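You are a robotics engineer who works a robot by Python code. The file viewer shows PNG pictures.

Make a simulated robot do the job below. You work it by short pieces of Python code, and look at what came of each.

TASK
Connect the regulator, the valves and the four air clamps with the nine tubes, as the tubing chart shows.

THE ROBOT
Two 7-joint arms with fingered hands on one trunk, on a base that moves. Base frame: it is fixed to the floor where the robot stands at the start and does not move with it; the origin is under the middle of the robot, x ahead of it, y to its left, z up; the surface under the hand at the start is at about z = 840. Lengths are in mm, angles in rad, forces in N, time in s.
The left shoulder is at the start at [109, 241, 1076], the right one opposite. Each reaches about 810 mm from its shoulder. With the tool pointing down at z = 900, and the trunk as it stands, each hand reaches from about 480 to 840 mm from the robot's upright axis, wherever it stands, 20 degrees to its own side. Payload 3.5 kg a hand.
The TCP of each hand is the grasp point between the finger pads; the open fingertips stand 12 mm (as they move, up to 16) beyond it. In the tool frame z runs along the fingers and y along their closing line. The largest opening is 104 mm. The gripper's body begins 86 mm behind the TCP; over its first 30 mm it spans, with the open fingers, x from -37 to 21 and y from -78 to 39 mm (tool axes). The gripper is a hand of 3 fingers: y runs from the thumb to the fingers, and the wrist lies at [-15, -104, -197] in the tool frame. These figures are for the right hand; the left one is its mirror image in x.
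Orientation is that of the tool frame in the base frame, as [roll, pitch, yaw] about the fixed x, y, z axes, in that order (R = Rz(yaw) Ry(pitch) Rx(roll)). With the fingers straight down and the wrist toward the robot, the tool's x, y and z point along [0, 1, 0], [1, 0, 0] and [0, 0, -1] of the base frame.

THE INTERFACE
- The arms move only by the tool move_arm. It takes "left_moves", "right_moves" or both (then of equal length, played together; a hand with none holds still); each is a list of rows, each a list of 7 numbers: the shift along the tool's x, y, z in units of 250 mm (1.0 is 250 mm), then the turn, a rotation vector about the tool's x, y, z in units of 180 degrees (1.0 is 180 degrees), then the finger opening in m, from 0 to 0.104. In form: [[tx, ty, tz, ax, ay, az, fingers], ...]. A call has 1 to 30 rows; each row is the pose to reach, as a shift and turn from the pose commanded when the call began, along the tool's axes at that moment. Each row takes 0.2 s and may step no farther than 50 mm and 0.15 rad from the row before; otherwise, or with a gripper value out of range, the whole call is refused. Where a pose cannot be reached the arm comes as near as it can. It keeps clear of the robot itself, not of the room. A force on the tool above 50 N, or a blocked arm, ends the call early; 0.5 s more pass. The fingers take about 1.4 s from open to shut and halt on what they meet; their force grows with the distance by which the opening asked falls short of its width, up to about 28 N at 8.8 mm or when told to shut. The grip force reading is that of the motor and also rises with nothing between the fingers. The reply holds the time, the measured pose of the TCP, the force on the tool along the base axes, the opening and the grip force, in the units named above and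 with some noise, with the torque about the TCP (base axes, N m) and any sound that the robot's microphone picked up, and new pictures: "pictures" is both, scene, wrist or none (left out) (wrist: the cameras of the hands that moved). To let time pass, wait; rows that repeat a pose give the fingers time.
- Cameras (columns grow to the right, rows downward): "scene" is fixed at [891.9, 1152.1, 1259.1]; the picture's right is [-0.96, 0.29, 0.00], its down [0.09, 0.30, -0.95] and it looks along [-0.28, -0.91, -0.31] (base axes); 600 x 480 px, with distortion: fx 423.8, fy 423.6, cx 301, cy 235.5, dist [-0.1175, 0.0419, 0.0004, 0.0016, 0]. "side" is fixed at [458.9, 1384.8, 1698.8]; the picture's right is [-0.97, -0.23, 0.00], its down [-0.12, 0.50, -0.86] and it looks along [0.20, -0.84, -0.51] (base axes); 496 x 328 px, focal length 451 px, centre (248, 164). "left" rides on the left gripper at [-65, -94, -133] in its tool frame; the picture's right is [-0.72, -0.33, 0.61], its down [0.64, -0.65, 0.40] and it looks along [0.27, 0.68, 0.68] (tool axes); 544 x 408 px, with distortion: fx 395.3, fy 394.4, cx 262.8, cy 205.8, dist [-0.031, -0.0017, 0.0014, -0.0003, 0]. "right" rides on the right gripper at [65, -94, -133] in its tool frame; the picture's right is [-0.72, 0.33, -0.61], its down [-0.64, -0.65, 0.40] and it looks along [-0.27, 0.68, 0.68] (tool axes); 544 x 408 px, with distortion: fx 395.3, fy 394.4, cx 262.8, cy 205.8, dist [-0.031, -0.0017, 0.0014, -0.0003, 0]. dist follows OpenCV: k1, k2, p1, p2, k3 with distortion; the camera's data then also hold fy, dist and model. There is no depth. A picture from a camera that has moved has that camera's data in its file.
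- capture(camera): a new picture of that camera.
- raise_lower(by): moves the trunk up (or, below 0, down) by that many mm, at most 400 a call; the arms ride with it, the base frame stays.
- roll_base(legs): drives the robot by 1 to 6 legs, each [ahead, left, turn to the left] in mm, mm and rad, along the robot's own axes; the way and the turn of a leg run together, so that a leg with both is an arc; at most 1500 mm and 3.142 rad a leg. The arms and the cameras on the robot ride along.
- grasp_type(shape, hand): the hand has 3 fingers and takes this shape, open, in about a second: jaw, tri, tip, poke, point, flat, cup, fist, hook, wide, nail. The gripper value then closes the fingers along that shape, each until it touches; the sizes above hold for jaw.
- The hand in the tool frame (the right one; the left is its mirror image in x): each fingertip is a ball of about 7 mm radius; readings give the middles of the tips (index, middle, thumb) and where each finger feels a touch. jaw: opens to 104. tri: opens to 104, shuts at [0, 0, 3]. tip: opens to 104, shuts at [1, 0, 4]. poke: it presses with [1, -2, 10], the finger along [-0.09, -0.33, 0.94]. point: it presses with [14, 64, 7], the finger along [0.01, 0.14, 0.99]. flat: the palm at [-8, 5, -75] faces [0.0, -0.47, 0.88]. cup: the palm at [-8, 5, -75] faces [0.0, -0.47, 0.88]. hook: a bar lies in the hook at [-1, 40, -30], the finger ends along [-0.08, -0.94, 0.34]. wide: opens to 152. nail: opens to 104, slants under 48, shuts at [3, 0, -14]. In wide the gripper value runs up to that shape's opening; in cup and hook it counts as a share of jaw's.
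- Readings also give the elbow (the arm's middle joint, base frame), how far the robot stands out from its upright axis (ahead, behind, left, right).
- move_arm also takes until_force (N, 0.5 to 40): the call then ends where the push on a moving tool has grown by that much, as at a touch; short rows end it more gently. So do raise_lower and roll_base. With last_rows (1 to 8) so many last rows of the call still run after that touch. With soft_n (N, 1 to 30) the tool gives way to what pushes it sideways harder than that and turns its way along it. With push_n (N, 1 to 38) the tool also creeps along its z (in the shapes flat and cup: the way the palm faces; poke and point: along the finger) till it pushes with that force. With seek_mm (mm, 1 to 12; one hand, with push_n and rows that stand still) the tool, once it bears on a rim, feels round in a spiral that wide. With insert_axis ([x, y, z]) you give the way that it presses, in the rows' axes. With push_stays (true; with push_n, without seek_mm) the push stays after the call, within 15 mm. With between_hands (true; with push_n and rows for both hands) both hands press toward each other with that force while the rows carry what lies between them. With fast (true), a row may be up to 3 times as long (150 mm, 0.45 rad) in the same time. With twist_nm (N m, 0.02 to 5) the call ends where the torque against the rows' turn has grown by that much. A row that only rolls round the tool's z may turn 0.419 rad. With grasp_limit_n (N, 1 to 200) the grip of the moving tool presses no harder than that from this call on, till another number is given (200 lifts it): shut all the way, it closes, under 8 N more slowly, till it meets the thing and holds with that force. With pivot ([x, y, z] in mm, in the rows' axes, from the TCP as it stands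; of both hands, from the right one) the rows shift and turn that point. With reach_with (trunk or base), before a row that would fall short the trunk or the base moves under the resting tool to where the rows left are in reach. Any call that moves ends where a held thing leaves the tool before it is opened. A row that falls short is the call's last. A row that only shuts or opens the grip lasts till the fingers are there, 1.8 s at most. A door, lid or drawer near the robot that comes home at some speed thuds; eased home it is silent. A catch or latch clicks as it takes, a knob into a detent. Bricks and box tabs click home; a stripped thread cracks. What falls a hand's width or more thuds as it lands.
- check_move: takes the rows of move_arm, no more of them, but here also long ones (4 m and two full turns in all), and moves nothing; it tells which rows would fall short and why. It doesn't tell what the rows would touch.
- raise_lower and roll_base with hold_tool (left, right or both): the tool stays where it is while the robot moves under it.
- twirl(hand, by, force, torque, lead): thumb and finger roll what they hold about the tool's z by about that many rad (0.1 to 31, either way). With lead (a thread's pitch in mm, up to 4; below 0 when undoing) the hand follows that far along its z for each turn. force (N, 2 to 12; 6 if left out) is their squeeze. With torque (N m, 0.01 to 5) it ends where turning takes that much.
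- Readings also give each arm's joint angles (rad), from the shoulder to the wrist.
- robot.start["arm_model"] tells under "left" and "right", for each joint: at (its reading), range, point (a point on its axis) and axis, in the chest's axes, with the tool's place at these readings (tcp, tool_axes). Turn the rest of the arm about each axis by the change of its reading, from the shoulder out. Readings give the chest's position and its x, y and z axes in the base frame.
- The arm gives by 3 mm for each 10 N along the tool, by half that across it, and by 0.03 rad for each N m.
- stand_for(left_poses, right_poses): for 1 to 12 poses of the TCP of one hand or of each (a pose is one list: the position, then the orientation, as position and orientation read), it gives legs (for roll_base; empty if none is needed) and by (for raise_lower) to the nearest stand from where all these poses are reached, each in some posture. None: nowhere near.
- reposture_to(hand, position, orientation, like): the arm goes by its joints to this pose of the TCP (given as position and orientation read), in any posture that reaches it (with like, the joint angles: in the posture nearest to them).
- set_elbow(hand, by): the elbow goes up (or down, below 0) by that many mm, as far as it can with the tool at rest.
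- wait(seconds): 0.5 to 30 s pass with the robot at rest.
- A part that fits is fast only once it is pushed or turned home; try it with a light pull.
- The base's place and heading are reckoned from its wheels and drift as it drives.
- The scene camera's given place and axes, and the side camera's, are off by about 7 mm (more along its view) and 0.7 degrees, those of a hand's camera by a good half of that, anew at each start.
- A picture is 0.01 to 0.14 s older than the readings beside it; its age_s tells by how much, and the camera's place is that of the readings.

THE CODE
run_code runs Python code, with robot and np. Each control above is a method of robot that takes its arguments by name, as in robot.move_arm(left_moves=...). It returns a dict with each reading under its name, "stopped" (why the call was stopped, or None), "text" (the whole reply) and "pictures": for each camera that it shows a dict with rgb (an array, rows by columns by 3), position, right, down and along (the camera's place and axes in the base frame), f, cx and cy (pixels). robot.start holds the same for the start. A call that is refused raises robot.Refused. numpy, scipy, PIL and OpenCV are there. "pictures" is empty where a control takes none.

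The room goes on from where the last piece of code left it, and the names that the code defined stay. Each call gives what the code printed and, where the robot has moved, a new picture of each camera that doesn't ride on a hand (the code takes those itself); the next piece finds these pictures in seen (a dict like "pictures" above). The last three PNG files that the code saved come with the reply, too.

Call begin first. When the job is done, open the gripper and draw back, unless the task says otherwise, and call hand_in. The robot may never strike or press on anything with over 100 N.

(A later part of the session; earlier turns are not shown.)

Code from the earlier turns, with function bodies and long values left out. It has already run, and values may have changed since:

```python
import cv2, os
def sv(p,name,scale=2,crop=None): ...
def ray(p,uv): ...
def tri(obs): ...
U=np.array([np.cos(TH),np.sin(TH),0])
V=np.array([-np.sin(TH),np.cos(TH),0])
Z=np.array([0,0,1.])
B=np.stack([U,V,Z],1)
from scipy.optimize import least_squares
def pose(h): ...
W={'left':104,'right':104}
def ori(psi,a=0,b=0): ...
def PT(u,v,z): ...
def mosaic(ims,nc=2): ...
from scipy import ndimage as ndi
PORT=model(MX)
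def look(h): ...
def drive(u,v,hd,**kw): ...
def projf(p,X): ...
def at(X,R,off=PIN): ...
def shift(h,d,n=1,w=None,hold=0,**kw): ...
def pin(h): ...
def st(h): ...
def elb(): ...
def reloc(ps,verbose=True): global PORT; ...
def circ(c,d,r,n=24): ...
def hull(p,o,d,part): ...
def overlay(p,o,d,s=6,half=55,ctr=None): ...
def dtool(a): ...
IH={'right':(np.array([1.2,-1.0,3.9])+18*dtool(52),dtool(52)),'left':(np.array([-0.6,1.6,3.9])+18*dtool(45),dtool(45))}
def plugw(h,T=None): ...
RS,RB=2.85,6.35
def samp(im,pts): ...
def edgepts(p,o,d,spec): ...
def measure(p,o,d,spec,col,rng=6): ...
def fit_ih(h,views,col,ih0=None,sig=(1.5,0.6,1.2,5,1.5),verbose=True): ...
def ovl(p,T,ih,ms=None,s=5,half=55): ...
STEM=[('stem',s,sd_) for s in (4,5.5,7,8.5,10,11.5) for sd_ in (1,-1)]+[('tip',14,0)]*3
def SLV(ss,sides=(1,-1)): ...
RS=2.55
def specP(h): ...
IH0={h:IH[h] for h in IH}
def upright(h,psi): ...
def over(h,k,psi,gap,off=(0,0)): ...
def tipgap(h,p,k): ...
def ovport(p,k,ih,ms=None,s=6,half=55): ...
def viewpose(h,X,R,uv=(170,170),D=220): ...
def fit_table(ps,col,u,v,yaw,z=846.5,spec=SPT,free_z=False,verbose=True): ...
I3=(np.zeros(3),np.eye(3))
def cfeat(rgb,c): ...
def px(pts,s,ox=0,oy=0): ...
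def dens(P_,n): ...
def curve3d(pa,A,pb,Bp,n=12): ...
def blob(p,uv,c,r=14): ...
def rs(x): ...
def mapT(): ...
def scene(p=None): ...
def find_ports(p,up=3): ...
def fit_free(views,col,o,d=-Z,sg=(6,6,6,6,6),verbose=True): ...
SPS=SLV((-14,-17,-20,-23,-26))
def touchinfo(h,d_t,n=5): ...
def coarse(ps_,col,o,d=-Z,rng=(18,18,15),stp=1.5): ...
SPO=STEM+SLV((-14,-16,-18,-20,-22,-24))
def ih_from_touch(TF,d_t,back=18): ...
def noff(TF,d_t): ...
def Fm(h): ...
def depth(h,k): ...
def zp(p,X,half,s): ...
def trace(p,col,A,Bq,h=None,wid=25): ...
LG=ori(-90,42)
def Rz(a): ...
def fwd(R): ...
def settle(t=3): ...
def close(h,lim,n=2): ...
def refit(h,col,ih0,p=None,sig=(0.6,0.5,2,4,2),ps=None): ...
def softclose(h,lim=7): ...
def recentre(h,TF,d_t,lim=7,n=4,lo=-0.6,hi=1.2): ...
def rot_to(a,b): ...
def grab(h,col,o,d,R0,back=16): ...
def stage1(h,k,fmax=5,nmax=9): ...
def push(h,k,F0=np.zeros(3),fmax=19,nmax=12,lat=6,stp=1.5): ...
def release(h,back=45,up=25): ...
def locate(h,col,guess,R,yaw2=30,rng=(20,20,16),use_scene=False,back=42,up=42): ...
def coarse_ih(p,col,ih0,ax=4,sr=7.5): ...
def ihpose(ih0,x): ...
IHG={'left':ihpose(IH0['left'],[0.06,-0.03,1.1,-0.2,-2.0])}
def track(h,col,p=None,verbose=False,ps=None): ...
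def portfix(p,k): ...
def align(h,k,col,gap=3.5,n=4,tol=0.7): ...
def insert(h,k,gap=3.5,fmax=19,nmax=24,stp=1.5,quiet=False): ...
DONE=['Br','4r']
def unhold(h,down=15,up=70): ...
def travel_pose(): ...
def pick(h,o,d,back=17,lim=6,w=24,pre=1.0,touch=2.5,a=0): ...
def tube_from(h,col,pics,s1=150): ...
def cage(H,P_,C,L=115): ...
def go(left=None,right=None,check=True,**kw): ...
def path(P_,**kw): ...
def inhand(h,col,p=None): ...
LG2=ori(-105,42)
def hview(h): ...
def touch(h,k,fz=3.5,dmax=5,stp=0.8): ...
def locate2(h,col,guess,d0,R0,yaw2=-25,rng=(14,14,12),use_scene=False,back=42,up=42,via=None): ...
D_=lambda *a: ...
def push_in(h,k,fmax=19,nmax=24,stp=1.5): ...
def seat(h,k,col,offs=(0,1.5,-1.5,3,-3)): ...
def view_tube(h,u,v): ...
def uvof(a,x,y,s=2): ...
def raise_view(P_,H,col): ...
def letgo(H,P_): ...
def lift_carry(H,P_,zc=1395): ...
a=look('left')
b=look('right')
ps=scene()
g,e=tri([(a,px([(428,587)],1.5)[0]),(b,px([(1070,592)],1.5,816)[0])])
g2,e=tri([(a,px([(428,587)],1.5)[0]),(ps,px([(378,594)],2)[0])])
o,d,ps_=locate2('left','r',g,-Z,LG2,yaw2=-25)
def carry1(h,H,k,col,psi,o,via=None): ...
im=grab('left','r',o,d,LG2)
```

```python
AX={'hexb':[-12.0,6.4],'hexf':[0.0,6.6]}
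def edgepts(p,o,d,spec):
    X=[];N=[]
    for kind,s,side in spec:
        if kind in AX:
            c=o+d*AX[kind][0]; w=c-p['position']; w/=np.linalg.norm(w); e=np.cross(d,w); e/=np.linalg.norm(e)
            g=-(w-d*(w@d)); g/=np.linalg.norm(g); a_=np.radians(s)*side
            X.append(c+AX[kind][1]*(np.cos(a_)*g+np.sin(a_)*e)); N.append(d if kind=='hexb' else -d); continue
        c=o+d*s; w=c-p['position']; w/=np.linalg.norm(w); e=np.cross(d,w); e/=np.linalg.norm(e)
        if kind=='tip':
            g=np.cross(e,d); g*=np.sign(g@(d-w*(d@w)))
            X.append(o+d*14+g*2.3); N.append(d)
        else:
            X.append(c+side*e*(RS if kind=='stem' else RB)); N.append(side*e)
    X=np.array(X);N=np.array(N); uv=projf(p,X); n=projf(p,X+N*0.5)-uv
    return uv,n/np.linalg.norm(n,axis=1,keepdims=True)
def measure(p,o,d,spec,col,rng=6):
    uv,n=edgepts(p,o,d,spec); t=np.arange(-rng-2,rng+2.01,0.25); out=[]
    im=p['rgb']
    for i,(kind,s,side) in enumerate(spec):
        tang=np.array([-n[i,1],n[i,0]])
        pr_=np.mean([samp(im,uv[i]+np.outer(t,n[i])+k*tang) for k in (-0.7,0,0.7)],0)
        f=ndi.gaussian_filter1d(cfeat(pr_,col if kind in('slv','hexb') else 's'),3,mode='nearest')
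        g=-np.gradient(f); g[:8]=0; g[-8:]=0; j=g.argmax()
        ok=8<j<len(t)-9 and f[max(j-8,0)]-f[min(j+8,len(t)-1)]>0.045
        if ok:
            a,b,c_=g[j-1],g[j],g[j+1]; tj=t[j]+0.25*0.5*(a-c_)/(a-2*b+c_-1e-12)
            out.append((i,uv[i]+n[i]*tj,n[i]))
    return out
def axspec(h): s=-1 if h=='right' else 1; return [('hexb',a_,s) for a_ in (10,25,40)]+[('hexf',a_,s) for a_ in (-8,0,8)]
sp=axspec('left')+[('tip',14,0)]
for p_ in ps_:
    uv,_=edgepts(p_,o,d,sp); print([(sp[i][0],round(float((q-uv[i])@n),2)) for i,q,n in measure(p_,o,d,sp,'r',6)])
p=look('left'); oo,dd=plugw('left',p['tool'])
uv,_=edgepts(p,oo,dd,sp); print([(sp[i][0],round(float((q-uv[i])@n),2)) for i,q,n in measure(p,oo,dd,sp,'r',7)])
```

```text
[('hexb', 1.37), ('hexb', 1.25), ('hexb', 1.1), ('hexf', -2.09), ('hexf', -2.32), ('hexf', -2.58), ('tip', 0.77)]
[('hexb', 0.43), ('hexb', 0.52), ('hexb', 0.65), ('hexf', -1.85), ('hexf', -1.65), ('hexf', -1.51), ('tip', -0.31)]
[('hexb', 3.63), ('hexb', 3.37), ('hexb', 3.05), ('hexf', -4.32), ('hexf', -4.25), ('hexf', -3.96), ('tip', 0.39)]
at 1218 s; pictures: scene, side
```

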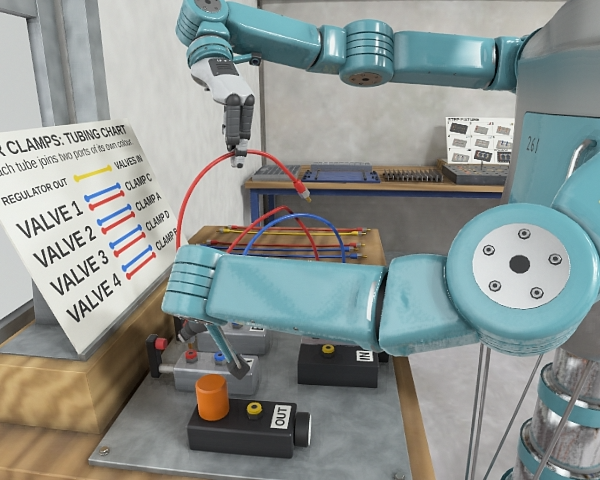

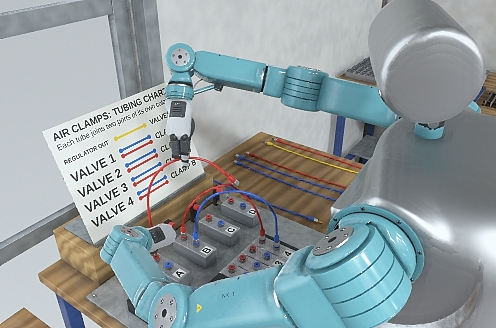

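```python
AX={'hexb':[-11.55,6.4],'hexf':[1.0,6.6]}
def specP(h): return STEM+SLV((-14,-16,-18,-20,-22),(-1,) if h=='right' else (1,))+axspec(h)
def inhand(h,col,p=None):
    p=p or look(h); i1=coarse_ih(p,col,IH0[h],4)
    IH[h],m=fit_ih(h,[(p,p['tool'],specP(h))],col,i1,(0.6,0.5,2,3.5,3.5)); IHG[h]=IH[h]
    print(' in hand',IH[h][0]-IH0[h][0],'yaw',round(np.degrees(IH[h][1][1]),1),'d',IH[h][1])
    return ovl(p,p['tool'],IH[h],m[0],4)
for i in range(3): im=inhand('left','r'); settle(0.5)
sv(im,'o.png',2)
```

```text
left fit n,y,s,piv,yaw,bias [  0.38  -0.11   0.31 -17.54 -13.12  -0.06   0.2 ] pts [24] rms px 0.53
 in hand [-2.66 -5.63 -4.21] yaw -17.6 d [-0.82 -0.31  0.48]
left fit n,y,s,piv,yaw,bias [  0.4   -0.12   0.28 -17.26 -12.91  -0.04   0.21] pts [24] rms px 0.55
 in hand [-2.59 -5.57 -4.13] yaw -17.5 d [-0.82 -0.3   0.49]
left fit n,y,s,piv,yaw,bias [  0.32  -0.07   0.29 -17.03 -12.38  -0.02   0.23] pts [24] rms px 0.53
 in hand [-2.66 -5.4  -4.09] yaw -17.0 d [-0.82 -0.3   0.49]
at 1221 s; pictures: scene, side, o.png
```

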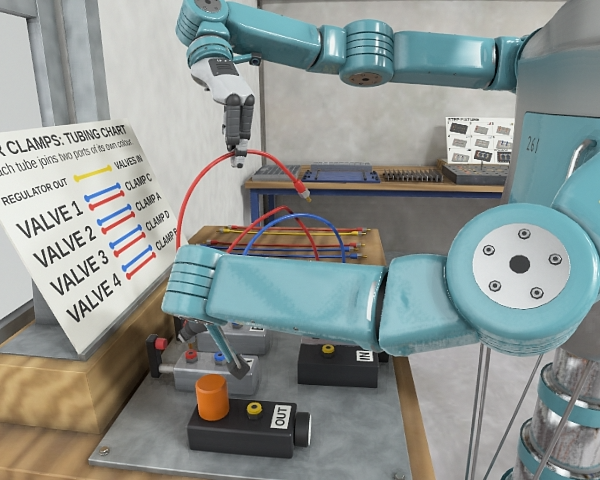

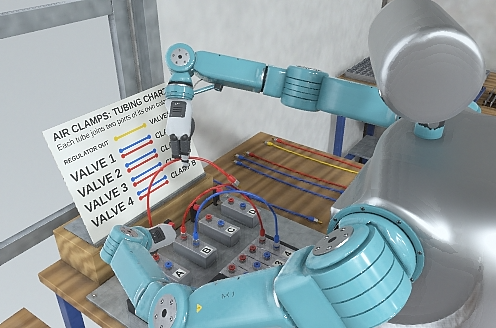

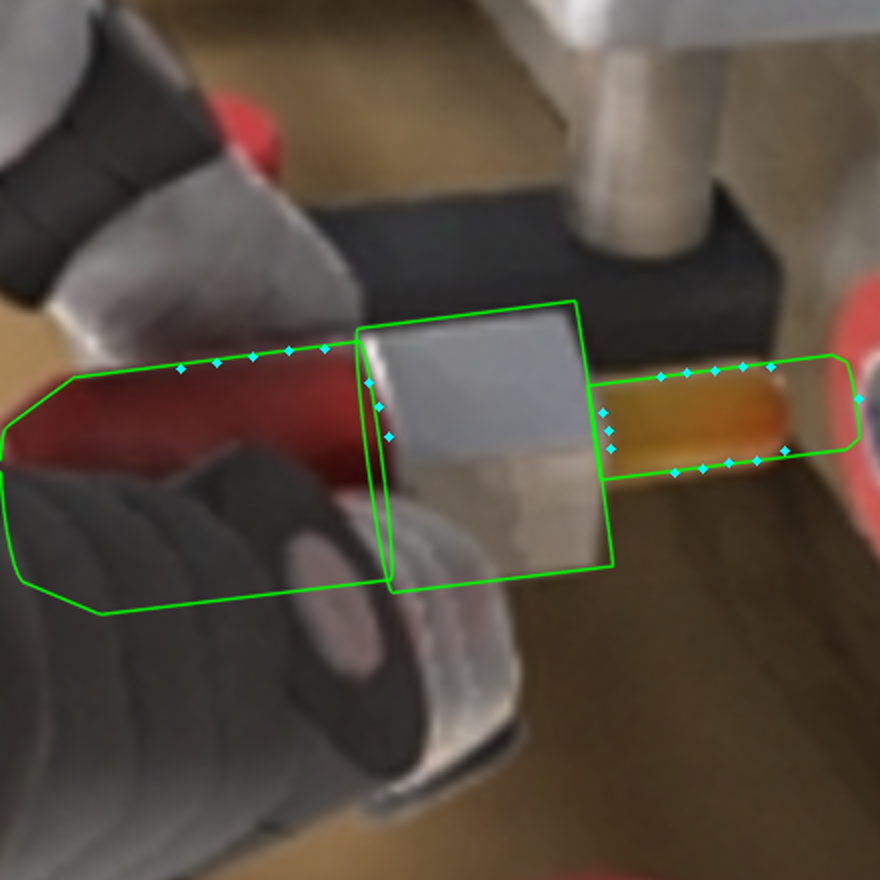

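```python
def fit_ih(h,views,col,ih0=None,sig=(1.5,0.6,1.2,5,1.5),verbose=True,rngs=(7,4,3),x0=None):
    ih0=ih0 or IH[h]; x=np.zeros(7) if x0 is None else x0.copy()
    for it,rng in enumerate(rngs):
        oi,di=ihpose(ih0,x)
        ms=[]
        for p,T,spec in views:
            m=measure(p,T[0]+T[1]@oi,T[1]@di,spec,col,rng); uv,_=edgepts(p,T[0]+T[1]@oi,T[1]@di,spec)
            ax=[float((q-uv[i])@n)*(-1 if spec[i][0]=='hexf' else 1) for i,q,n in m if spec[i][0] in AX]
            if ax: m=[(i,q,n) for i,q,n in m if spec[i][0]!='tip' or -3.5<(q-uv[i])@n-np.median(ax)<2]
            ms.append(m)
        def rs(x):
            oi,di=ihpose(ih0,x); o=list(x[:5]/np.array(sig))+list(x[5:]/0.35)
            for (p,T,spec),m in zip(views,ms):
                uv,_=edgepts(p,T[0]+T[1]@oi,T[1]@di,spec)
                o+=[((q-uv[i])@n-(x[5] if spec[i][0]=='slv' else x[6]))/(0.45 if spec[i][0] in('slv','stem') else 0.7) for i,q,n in m]
            return np.array(o)
        s=least_squares(rs,x,loss='soft_l1'); x=s.x
    if verbose: print(h,'fit n,y,s,piv,yaw,bias',x,'pts',[len(m) for m in ms],'tip',sum(views[0][2][i][0]=='tip' for i,_,_ in ms[0]),'rms px',round(0.45*np.sqrt(np.mean(s.fun[7:]**2)),2))
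    return ihpose(ih0,x),ms
def inhand(h,col,p=None):
    p=p or look(h); i1=coarse_ih(p,col,IH0[h],4)
    i1,m=fit_ih(h,[(p,p['tool'],[s for s in specP(h) if s[0]!='tip'])],col,i1,(0.6,0.5,2,1.5,3),verbose=False)
    IH[h],m=fit_ih(h,[(p,p['tool'],specP(h))],col,i1,(0.5,0.4,2,3,3),rngs=(4,3)); IHG[h]=IH[h]
    print(' in hand',IH[h][0]-IH0[h][0],'yaw',round(np.degrees(IH[h][1][1]),1),'d',IH[h][1])
    return ovl(p,p['tool'],IH[h],m[0],4)
for i in range(3): im=inhand('left','r'); settle(0.5)
sv(im,'o.png',2)
```

```text
left fit n,y,s,piv,yaw,bias [-0.02 -0.06 -0.19  2.34  1.85  0.09  0.31] pts [26] tip 3 rms px 0.27
 in hand [ 1.38 -1.31 -0.59] yaw -3.6 d [-0.64 -0.06  0.76]
left fit n,y,s,piv,yaw,bias [-0.02 -0.07 -0.21  2.57  2.07  0.1   0.32] pts [26] tip 3 rms px 0.3
 in hand [ 1.43 -1.27 -0.56] yaw -3.4 d [-0.64 -0.06  0.77]
left fit n,y,s,piv,yaw,bias [-0.01 -0.08 -0.21  2.57  2.09  0.06  0.33] pts [26] tip 3 rms px 0.3
 in hand [ 1.41 -1.28 -0.58] yaw -3.5 d [-0.64 -0.06  0.77]
at 1224 s; pictures: scene, side, o.png
```

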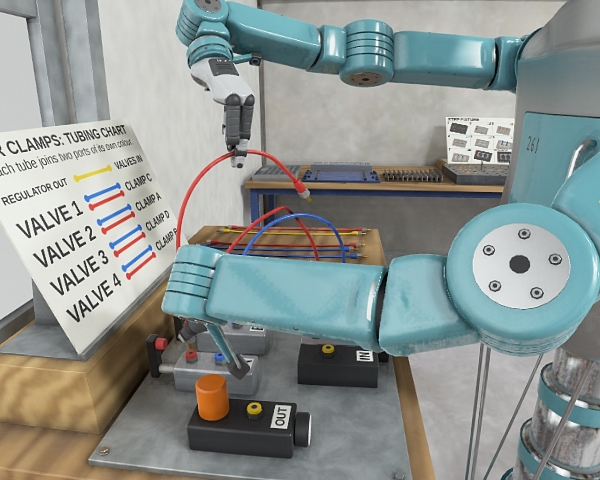

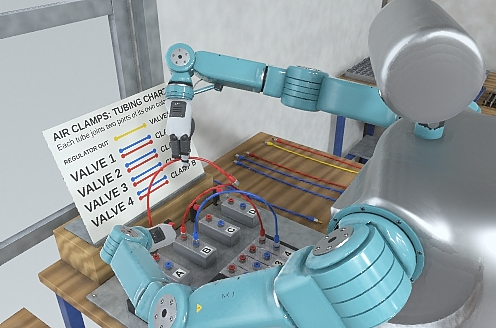

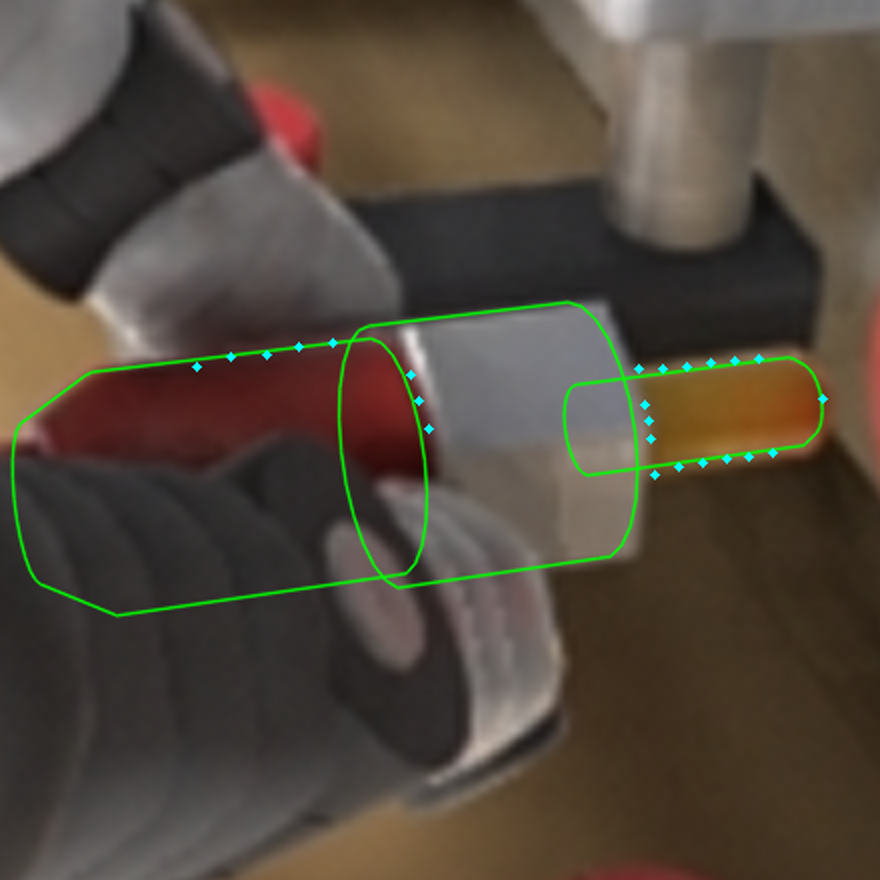

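```python
def seat(h,k,col,offs=(0,1.5,-1.5,3,-3),kb=0.5):
    for of in offs:
        p,e=align(h,k,col,gap=3.5)
        o,d=plugw(h,p['tool']); hv=o+14*d-p['position']; hv[2]=0; hv/=np.linalg.norm(hv)
        im0=ovport(p,k,IH[h],p['ms'],6,50)
        yt=(IH[h][0]+14*IH[h][1])[1]; b_=-kb*yt+of
        print(' tip y',round(yt,1),'toward camera',round(b_,1),'hv',(B.T@hv)[:2])
        shift(h,-hv*b_+(e-Z*e[2])*0.5,n=1,hold=1)
        why,c,lat=push_in(h,k)
        if why!='rim': break
        shift(h,Z*(c+0.5)-lat+hv*b_,n=4,hold=1)
    p=look(h); sv(np.hstack([im0,ovport(p,k,IH[h],None,6,50)]),'o.png',1)
    return why
go(left=over('left','Ar',-105,6),step=4,astep=0.04,until_force=3)
why=seat('left','Ar','r'); st('right')
```

```text
align err [ 0.68  0.2  -1.77] dl [0.08 0.01 0.2 ] ['Ar', 'Ab'] axis [-0.01  0.02] piv -0.9 [23]
 align err [-1.18  1.27  0.76] dl [-0.21 -0.13  0.29] ['Ar', 'Ab'] axis [ 0.01 -0.  ] piv 0.7 [26]
 align err [ 0.35 -0.67 -0.61] dl [-0.11 -0.1   0.25] ['Ar', 'Ab'] axis [-0.    0.01] piv -0.0 [26]
 align err [-0.37 -1.24 -0.69] dl [-0.48 -0.11 -0.1 ] ['Ar', 'Ab'] axis [-0.01  0.01] piv -0.5 [26]
 tip y -2.9 toward camera 1.4 hv [ 0.62 -0.79]
>> heard: snap
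c2.5 d-0.9 F(0.3,-0.1,0.3) | c4.0 d-0.3 F(-0.1,-0.2,0.3) | c5.5 d2.4 F(0.2,0.0,0.5) | c7.0 d2.4 F(0.3,0.5,1.3) | c8.5 d3.5 F(0.4,0.3,2.7) | c10.0 d4.5 F(-0.2,-0.0,3.6) | c11.5 d6.1 F(0.1,0.4,3.3) | c13.0 d7.1 F(0.4,-0.0,3.9) | c14.5 d7.8 F(0.5,0.4,6.1) | c16.0 d8.2 F(-0.3,0.1,7.0) | c17.5 d9.4 F(-0.0,0.7,8.2) | c19.0 d9.5 F(-0.7,0.3,9.8) | c20.5 d9.9 F(0.0,1.4,10.6) | c22.0 d11.6 F(0.2,1.1,12.8) | c23.5 d13.7 F(0.9,0.5,10.1) | c25.0 d15.1 F(-0.7,0.5,12.1)
-> snap end [-1.02  0.  ] lat [0.49 1.2 ]
right pin [ 515.37  838.1  1177.  ] F [-0.17  0.15 -1.  ] w 0.1 g 7.0 tips [[2.7, 4.0, 4.3], [1.1, -4.4, 3.3]] touch None
at 1245 s; pictures: scene, side, o.png
```

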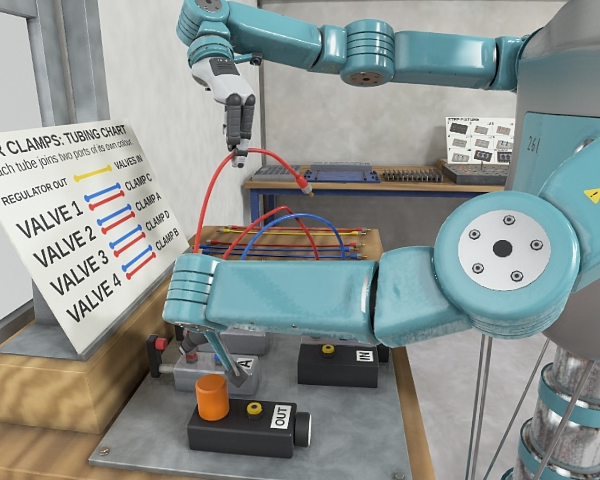

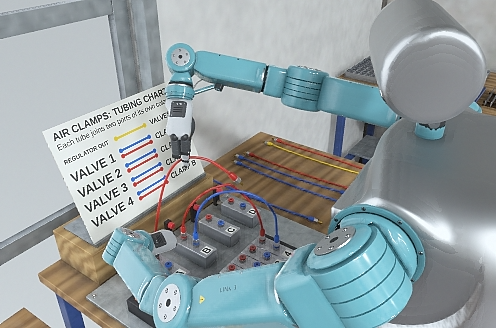

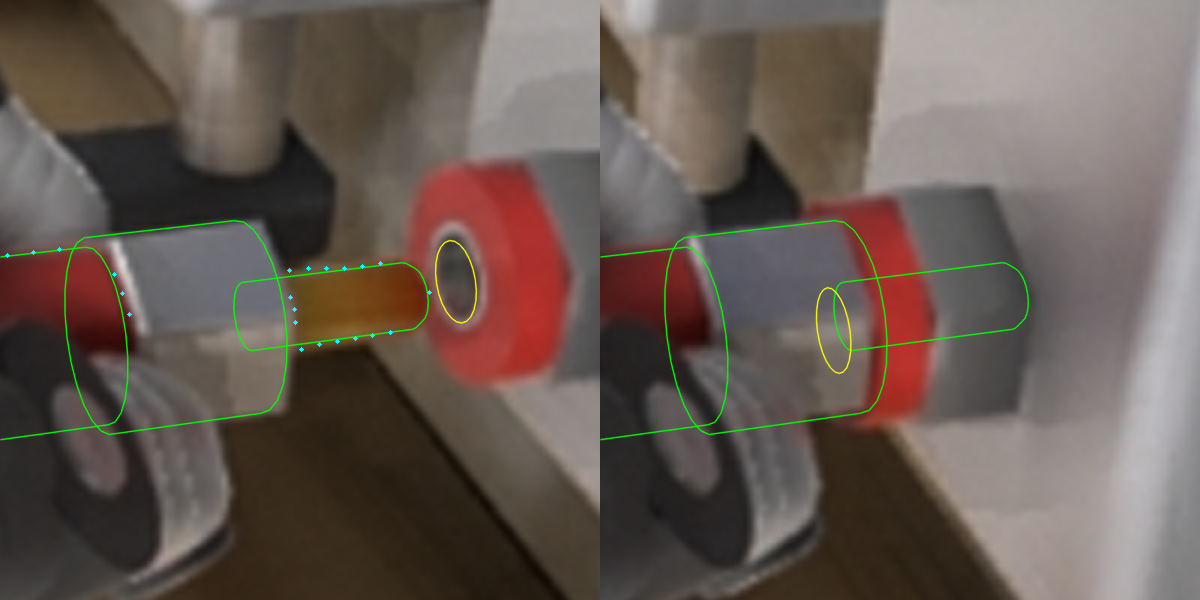

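```python
def present(h,H,k1,k2,side,psiH,park,t=0.45,z=1130):
    A_,B_=PORT[k1],PORT[k2]; dl=(B_-A_)/np.linalg.norm(B_-A_); n=np.cross(Z,dl); n*=np.sign(n@V)
    X=A_+(B_-A_)*t+n*side; X[2]=z; W[h]=30
    go(**{h:park},step=12,until_force=3)
    go(**{H:at(X,ori(psiH,0))},step=8,until_force=2.5)
    st(H); elb(); settle(3)
    ps=scene(); b=look(H); a=look(h); reloc([a,b],verbose=False)
    sv(ps,'s.png',2); sv(mosaic([a,b]),'h.png',1.5)
    return a,b,ps
shift('right',-Z*15+U*5,n=3)
release('left',60,40); DONE.append('Ar')
a,b,ps=present('left','right','Ar','2r',25,126,at(PT(410,920,1020),ori(-95,42)))
```

```text
right pin [ 493.59  858.1  1128.9 ] F [0.68 0.18 0.4 ] w 0.1 g 7.1 tips [[2.7, 4.0, 4.3], [1.1, -4.4, 3.3]] touch None
elbows [ 131.28 1248.58 1107.3 ] [ 339.53  620.14 1301.4 ]
at 1266 s; pictures: scene, side, s.png, h.png
```

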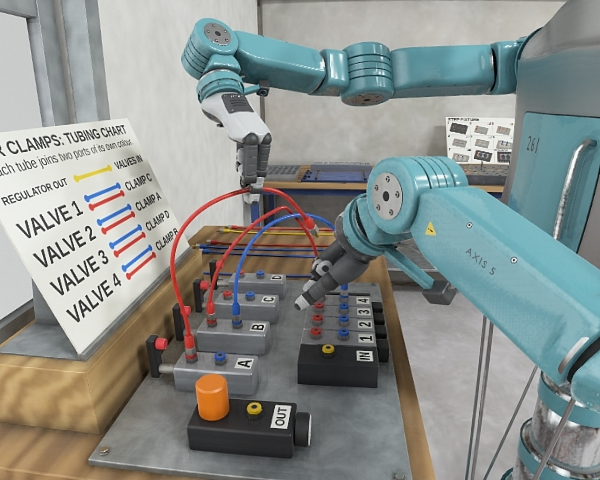

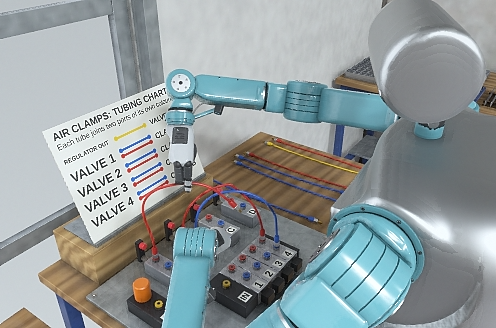

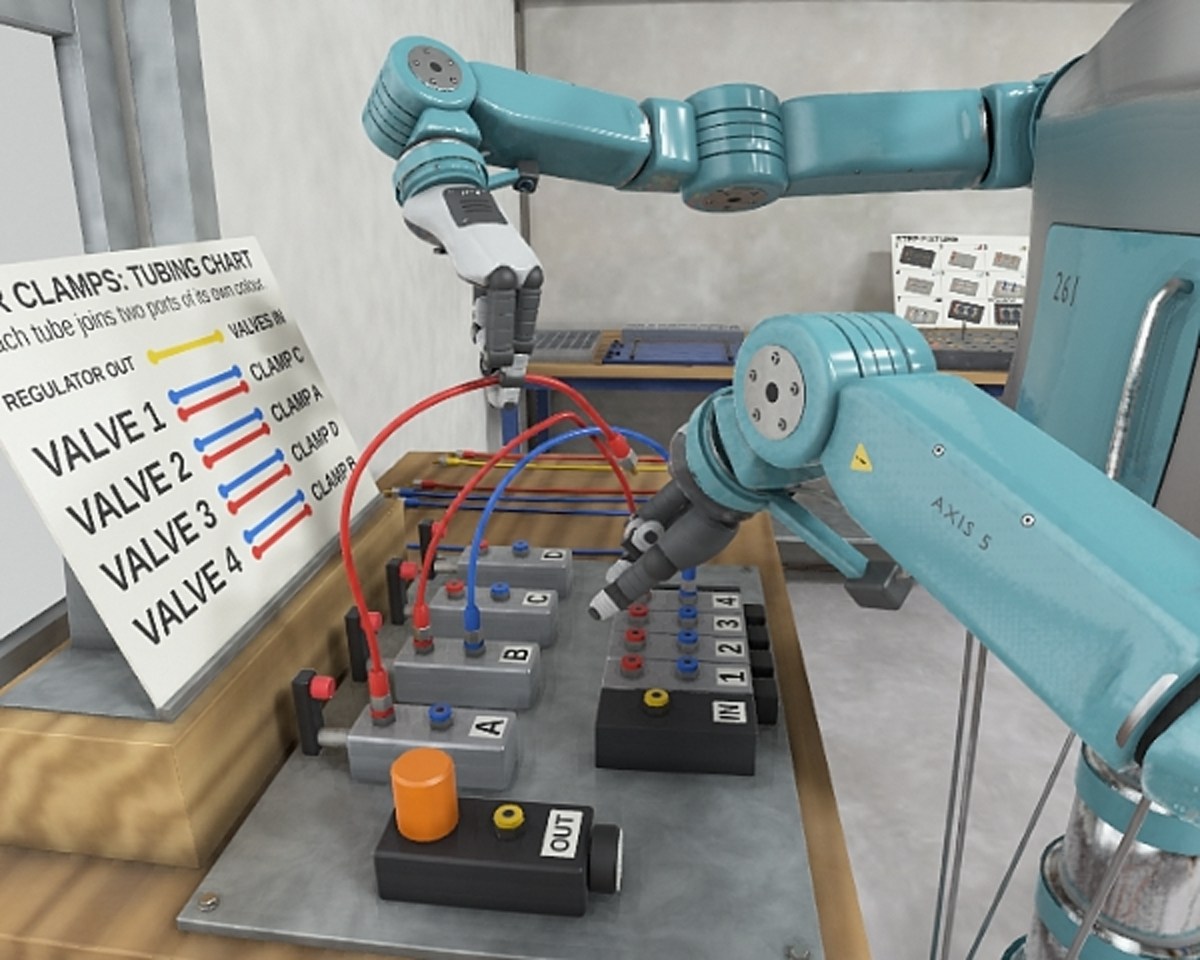

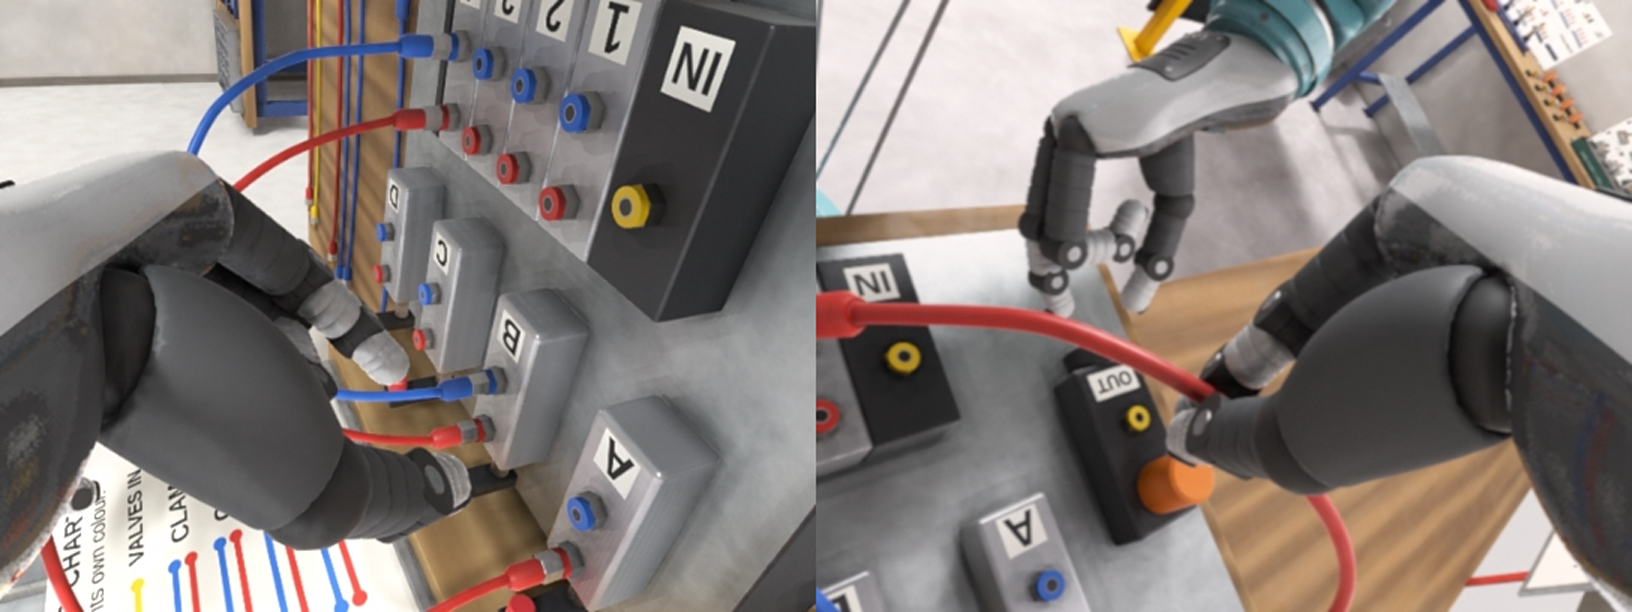

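```python
def guess2(H,b,ps,back_b,back_s,front_s,heading):
    Xb,e=tri([(b,px([back_b],1.5,816)[0]),(ps,px([back_s],2)[0])])
    n=U*-np.sin(np.radians(heading))+V*np.cos(np.radians(heading)); oo,v=ray(ps,px([front_s],2)[0])
    Xf=oo+v*((Xb-oo)@n)/(v@n); d=(Xf-Xb)/np.linalg.norm(Xf-Xb)
    print('back',B.T@Xb,e,'front',B.T@Xf,'len',np.linalg.norm(Xf-Xb),'d',B.T@d); return Xf,d
g,d0=guess2('right',b,ps,(858,315),(613,438),(628,464),36)
o,d,ps_=locate2('left','r',g,d0,LG,via=D_(-30,90,0)); elb(); sv(mosaic(ps_),'h.png',1.5)
```

```text
back [ 425.12  792.27 1082.64] [0.5876364360889209, 0.5876364360887946] front [ 413.83  784.06 1059.8 ] len 26.765702008125857 d [-0.42 -0.31 -0.85]
coarse [ 411.83  782.06 1059.8 ] score 10.1
plug [ 413.56  776.05 1059.58] dir [-0.38 -0.48 -0.79] pts [16, 22] rms 0.72 sd [0.24 0.27 0.35 0.68 0.74]
elbows [ 225.97 1200.02 1164.9 ] [ 338.71  620.55 1297.  ]
at 1282 s; pictures: scene, side, o.png, h.png
```

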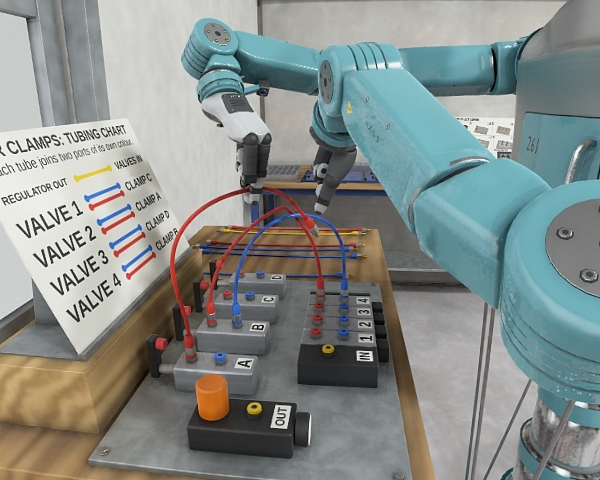

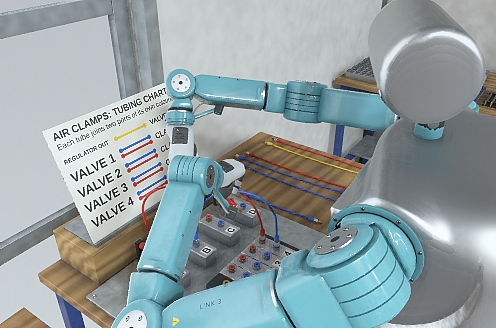

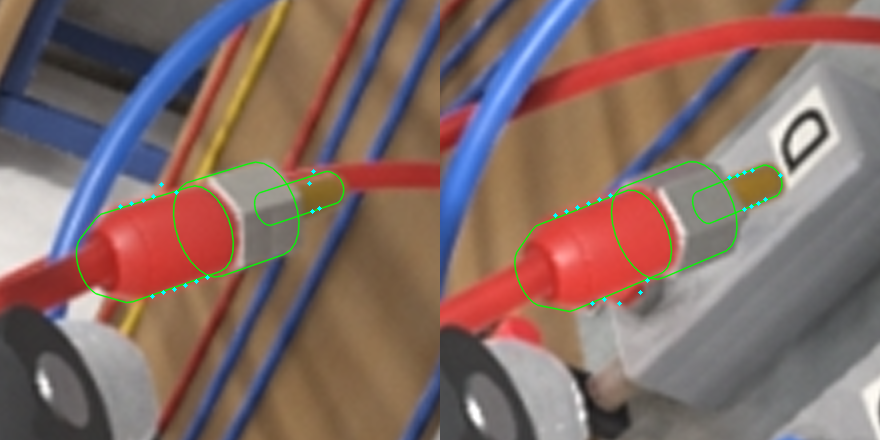

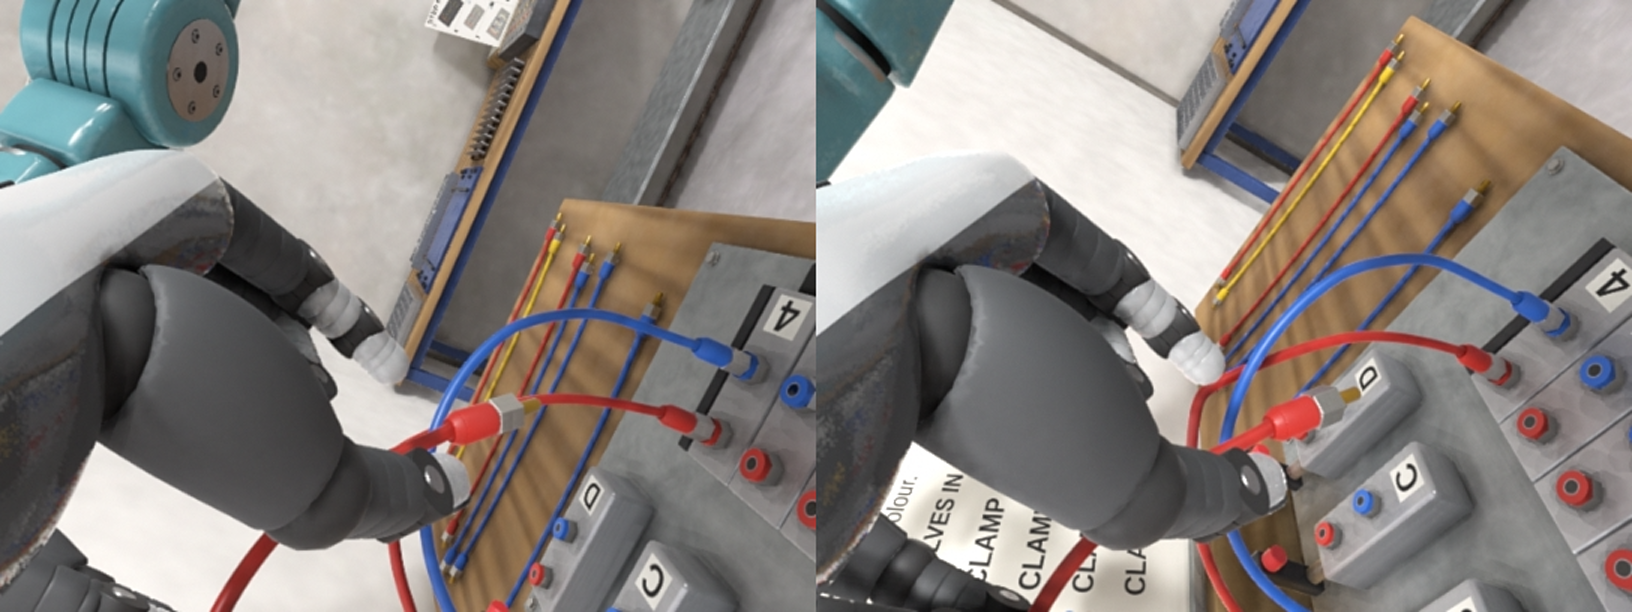

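```python
SPO2=SPO+[('hexb',a_,1) for a_ in (-35,-12,12,35)]+[('hexf',a_,1) for a_ in (-8,0,8)]
def refit(h,col,o,d,R0,ps_,use_scene=True,back=36,up=30):
    Rt=rot_to(-Z,d); X=o+Rt@(Z*(16+up)-fwd(R0)*back-R0[:,1]*14)
    go(**{h:at(X,Rt@R0)},step=10,astep=0.07,until_force=4); settle(2); ps_=ps_+[look(h)]
    views=[(p,SPO2) for p in ps_]+([(scene(),SPS)] if use_scene else [])
    (o,d),ms=fit_free(views,col,o,d,sg=(3,3,3,8,8),verbose=False)
    (o,d),ms=fit_free(views,col,o,d,sg=(3,3,3,10,10))
    ims=[ovl(p,I3,(o,d),m,4,55) if p['f']<400 else ovl(p,I3,(o,d),m,11,20) for (p,_),m in zip(views,ms)]
    sv(np.hstack([cv2.resize(i,(440,440)) for i in ims]),'o.png',1)
    return o,d,ps_
o,d,ps_=refit('left','r',o,d,LG,ps_); elb()
```

```text
plug [ 413.72  776.   1059.15] dir [-0.35 -0.5  -0.79] pts [26, 29, 32, 10] rms 0.59 sd [0.06 0.27 0.13 0.33 0.33]
elbows [ 190.31 1209.82 1125.5 ] [ 338.71  620.55 1297.  ]
at 1286 s; pictures: scene, side, o.png
```

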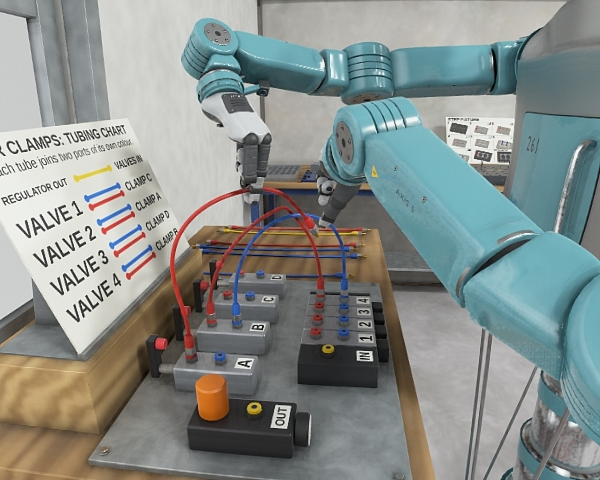

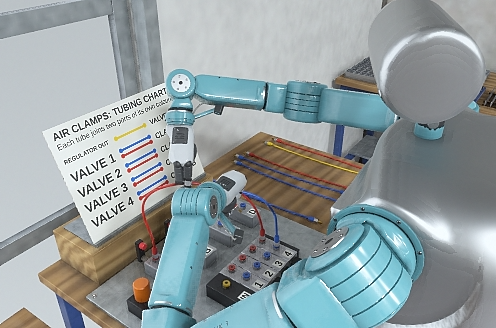

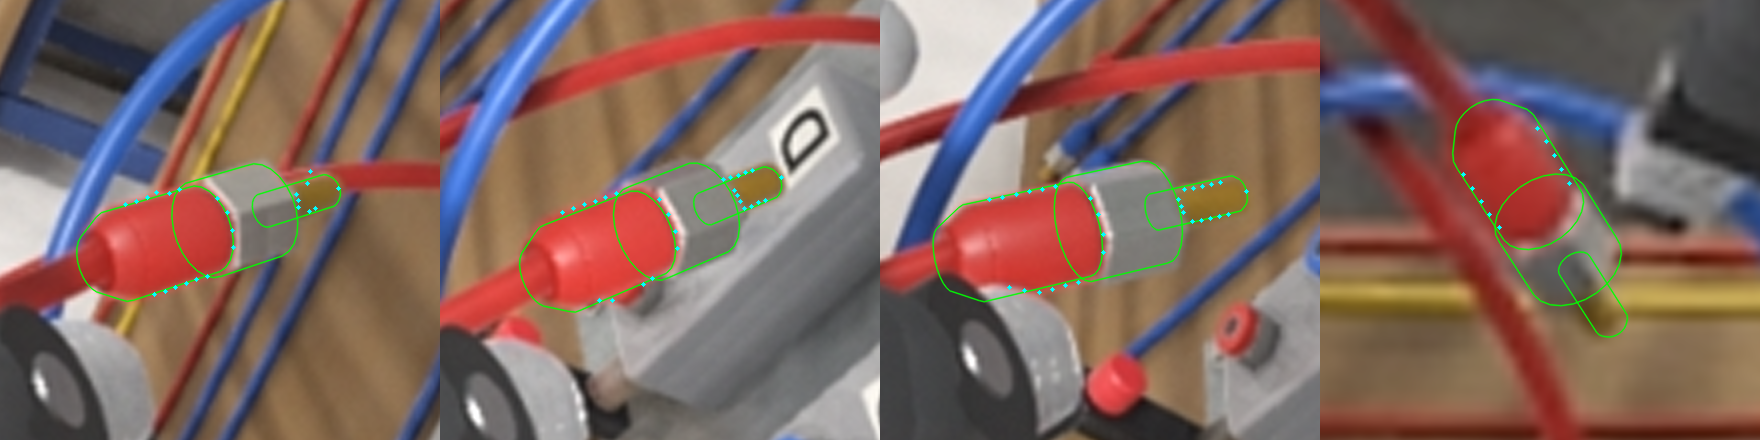

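```python
def carry2(h,H,k,col,psi,pre=(-10,0),g1=45):
    unhold(H,down=10,up=90)
    p,m=track(h,col); print('piv',p['piv'])
    go(**{h:over(h,k,psi,g1,off=pre)},step=8,astep=0.05,until_force=3)
    p,m=track(h,col); print('piv',p['piv'])
    go(**{h:over(h,k,psi,8)},step=6,astep=0.05,until_force=3)
    p,m=track(h,col); print('piv',p['piv']); st(h); elb()
    return ovport(p,k,IH[h],m[0],4,70)
im=grab('left','r',o,d,LG); st('left')
if im is not None:
    im2=carry2('left','right','2r','r',-95,pre=(-5,8))
    sv(np.hstack([cv2.resize(im,(560,560)),im2]),'o.png',1); sv(look('left'),'h.png',1.5)
```

```text
left off by 3.1 0.006
touch [[-1.9, 7.2, 4.0], [-1.3, -6.9, 3.4]] tips [[-0.5, 11.1, 3.6], [-0.4, -11.4, 2.7]] | n of touch [1.12 1.07] n of tips [0.31 0.83] gap 22.5 g 7.3
 offset 1.03
left fit n,y,s,piv,yaw,bias [-0.09  0.   -0.01 -0.74 -0.76  0.22  0.15] pts [25] tip 3 rms px 0.29
 in hand [-0.08 -0.13 -0.94] yaw -0.8 d [-0.68 -0.01  0.73]
left pin [ 420.97  783.79 1072.12] F [-0.29 -0.34  0.6 ] w 6.5 g 10.3 tips [[-0.5, 11.1, 3.6], [-1.0, -11.7, 2.9]] touch [[-1.4, 7.3, 4.4], None, [-1.8, -6.9, 2.8]]
right pin [ 493.82  858.85 1119.3 ] F [0.55 0.23 0.1 ] w 41.9 g 0.1 tips [[-0.2, 27.9, 5.0], [0.0, -27.7, 3.3]] touch None
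piv 4.6
piv 0.0
piv 0.8
left pin [413.46 765.5  940.12] F [0.33 0.25 0.1 ] w 6.7 g 9.8 tips [[-0.5, 11.1, 3.6], [0.0, -12.2, 3.5]] touch [[-1.4, 7.0, 3.7], None, [-1.1, -7.3, 3.0]]
elbows [ 174.22 1143.62 1078.8 ] [ 337.41  637.01 1344.3 ]
at 1314 s; pictures: scene, side, o.png, h.png
```

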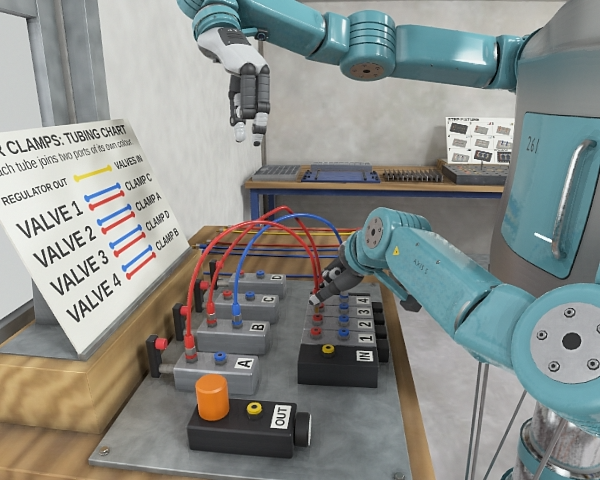

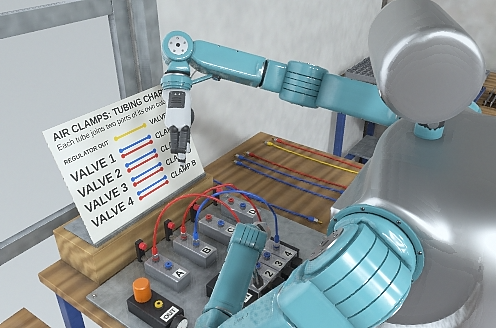

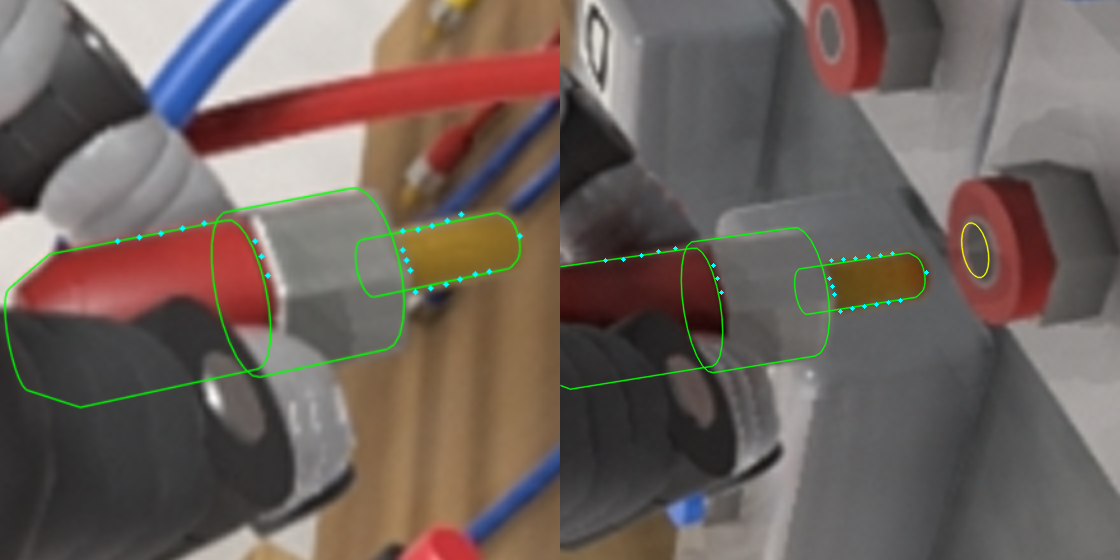

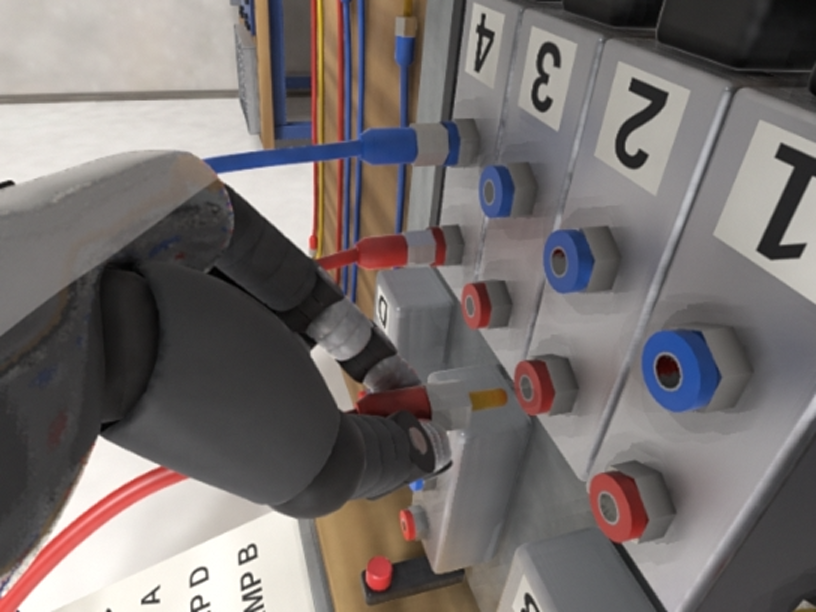

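```python
why=seat('left','2r','r')
if why=='snap':
    release('left',55,45); DONE.append('2r'); sv(look('left'),'h.png',1.5)
```

```text
align err [-1.45 -0.71 -4.64] dl [-0.48  0.8  -0.06] ['3r', '2r', '1r', '3b', '2b', '1b'] axis [0.02 0.01] piv 0.8 [26]
 align err [-0.78  0.61  0.32] dl [-1.71  0.65 -0.93] ['3r', '1r', '3b', '2b', '1b'] axis [0.02 0.  ] piv 1.4 [26]
 align err [-0.65  0.48  0.24] dl [-1.67  0.69 -0.95] ['3r', '1r', '3b', '2b', '1b'] axis [0.02 0.01] piv 0.9 [26]
 align err [-0.91 -0.09  0.48] dl [-1.03 -0.03  0.16] ['3r', '1r', '3b', '2b', '1b'] axis [0.02 0.  ] piv 1.1 [26]
 tip y -1.7 toward camera 0.8 hv [ 0.75 -0.67]
>> heard: snap
c2.5 d-0.8 F(-0.2,-0.3,0.0) | c4.0 d-0.8 F(-0.3,0.2,-0.1) | c5.5 d2.4 F(0.2,-0.2,0.4) | c7.0 d3.9 F(-0.3,-0.7,2.1) | c8.5 d4.9 F(-0.2,-0.8,3.0) | c10.0 d6.7 F(-0.1,-0.5,3.1) | c11.5 d5.7 F(-0.0,-0.4,3.2) | c13.0 d7.1 F(0.4,-0.6,4.2) | c14.5 d8.0 F(0.5,-0.8,5.0) | c16.0 d8.5 F(0.0,-0.1,7.3) | c17.5 d8.8 F(-0.6,0.9,9.4) | c19.0 d9.7 F(-0.3,0.7,9.6) | c20.5 d10.0 F(-0.2,0.5,10.4) | c22.0 d11.0 F(-0.3,0.1,12.0) | c23.5 d15.1 F(0.5,0.3,9.5) | c25.0 d15.5 F(1.0,2.2,12.6)
-> snap end [-0.82  0.91] lat [-0.09 -0.3 ]
at 1341 s; pictures: scene, side, o.png, h.png
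```

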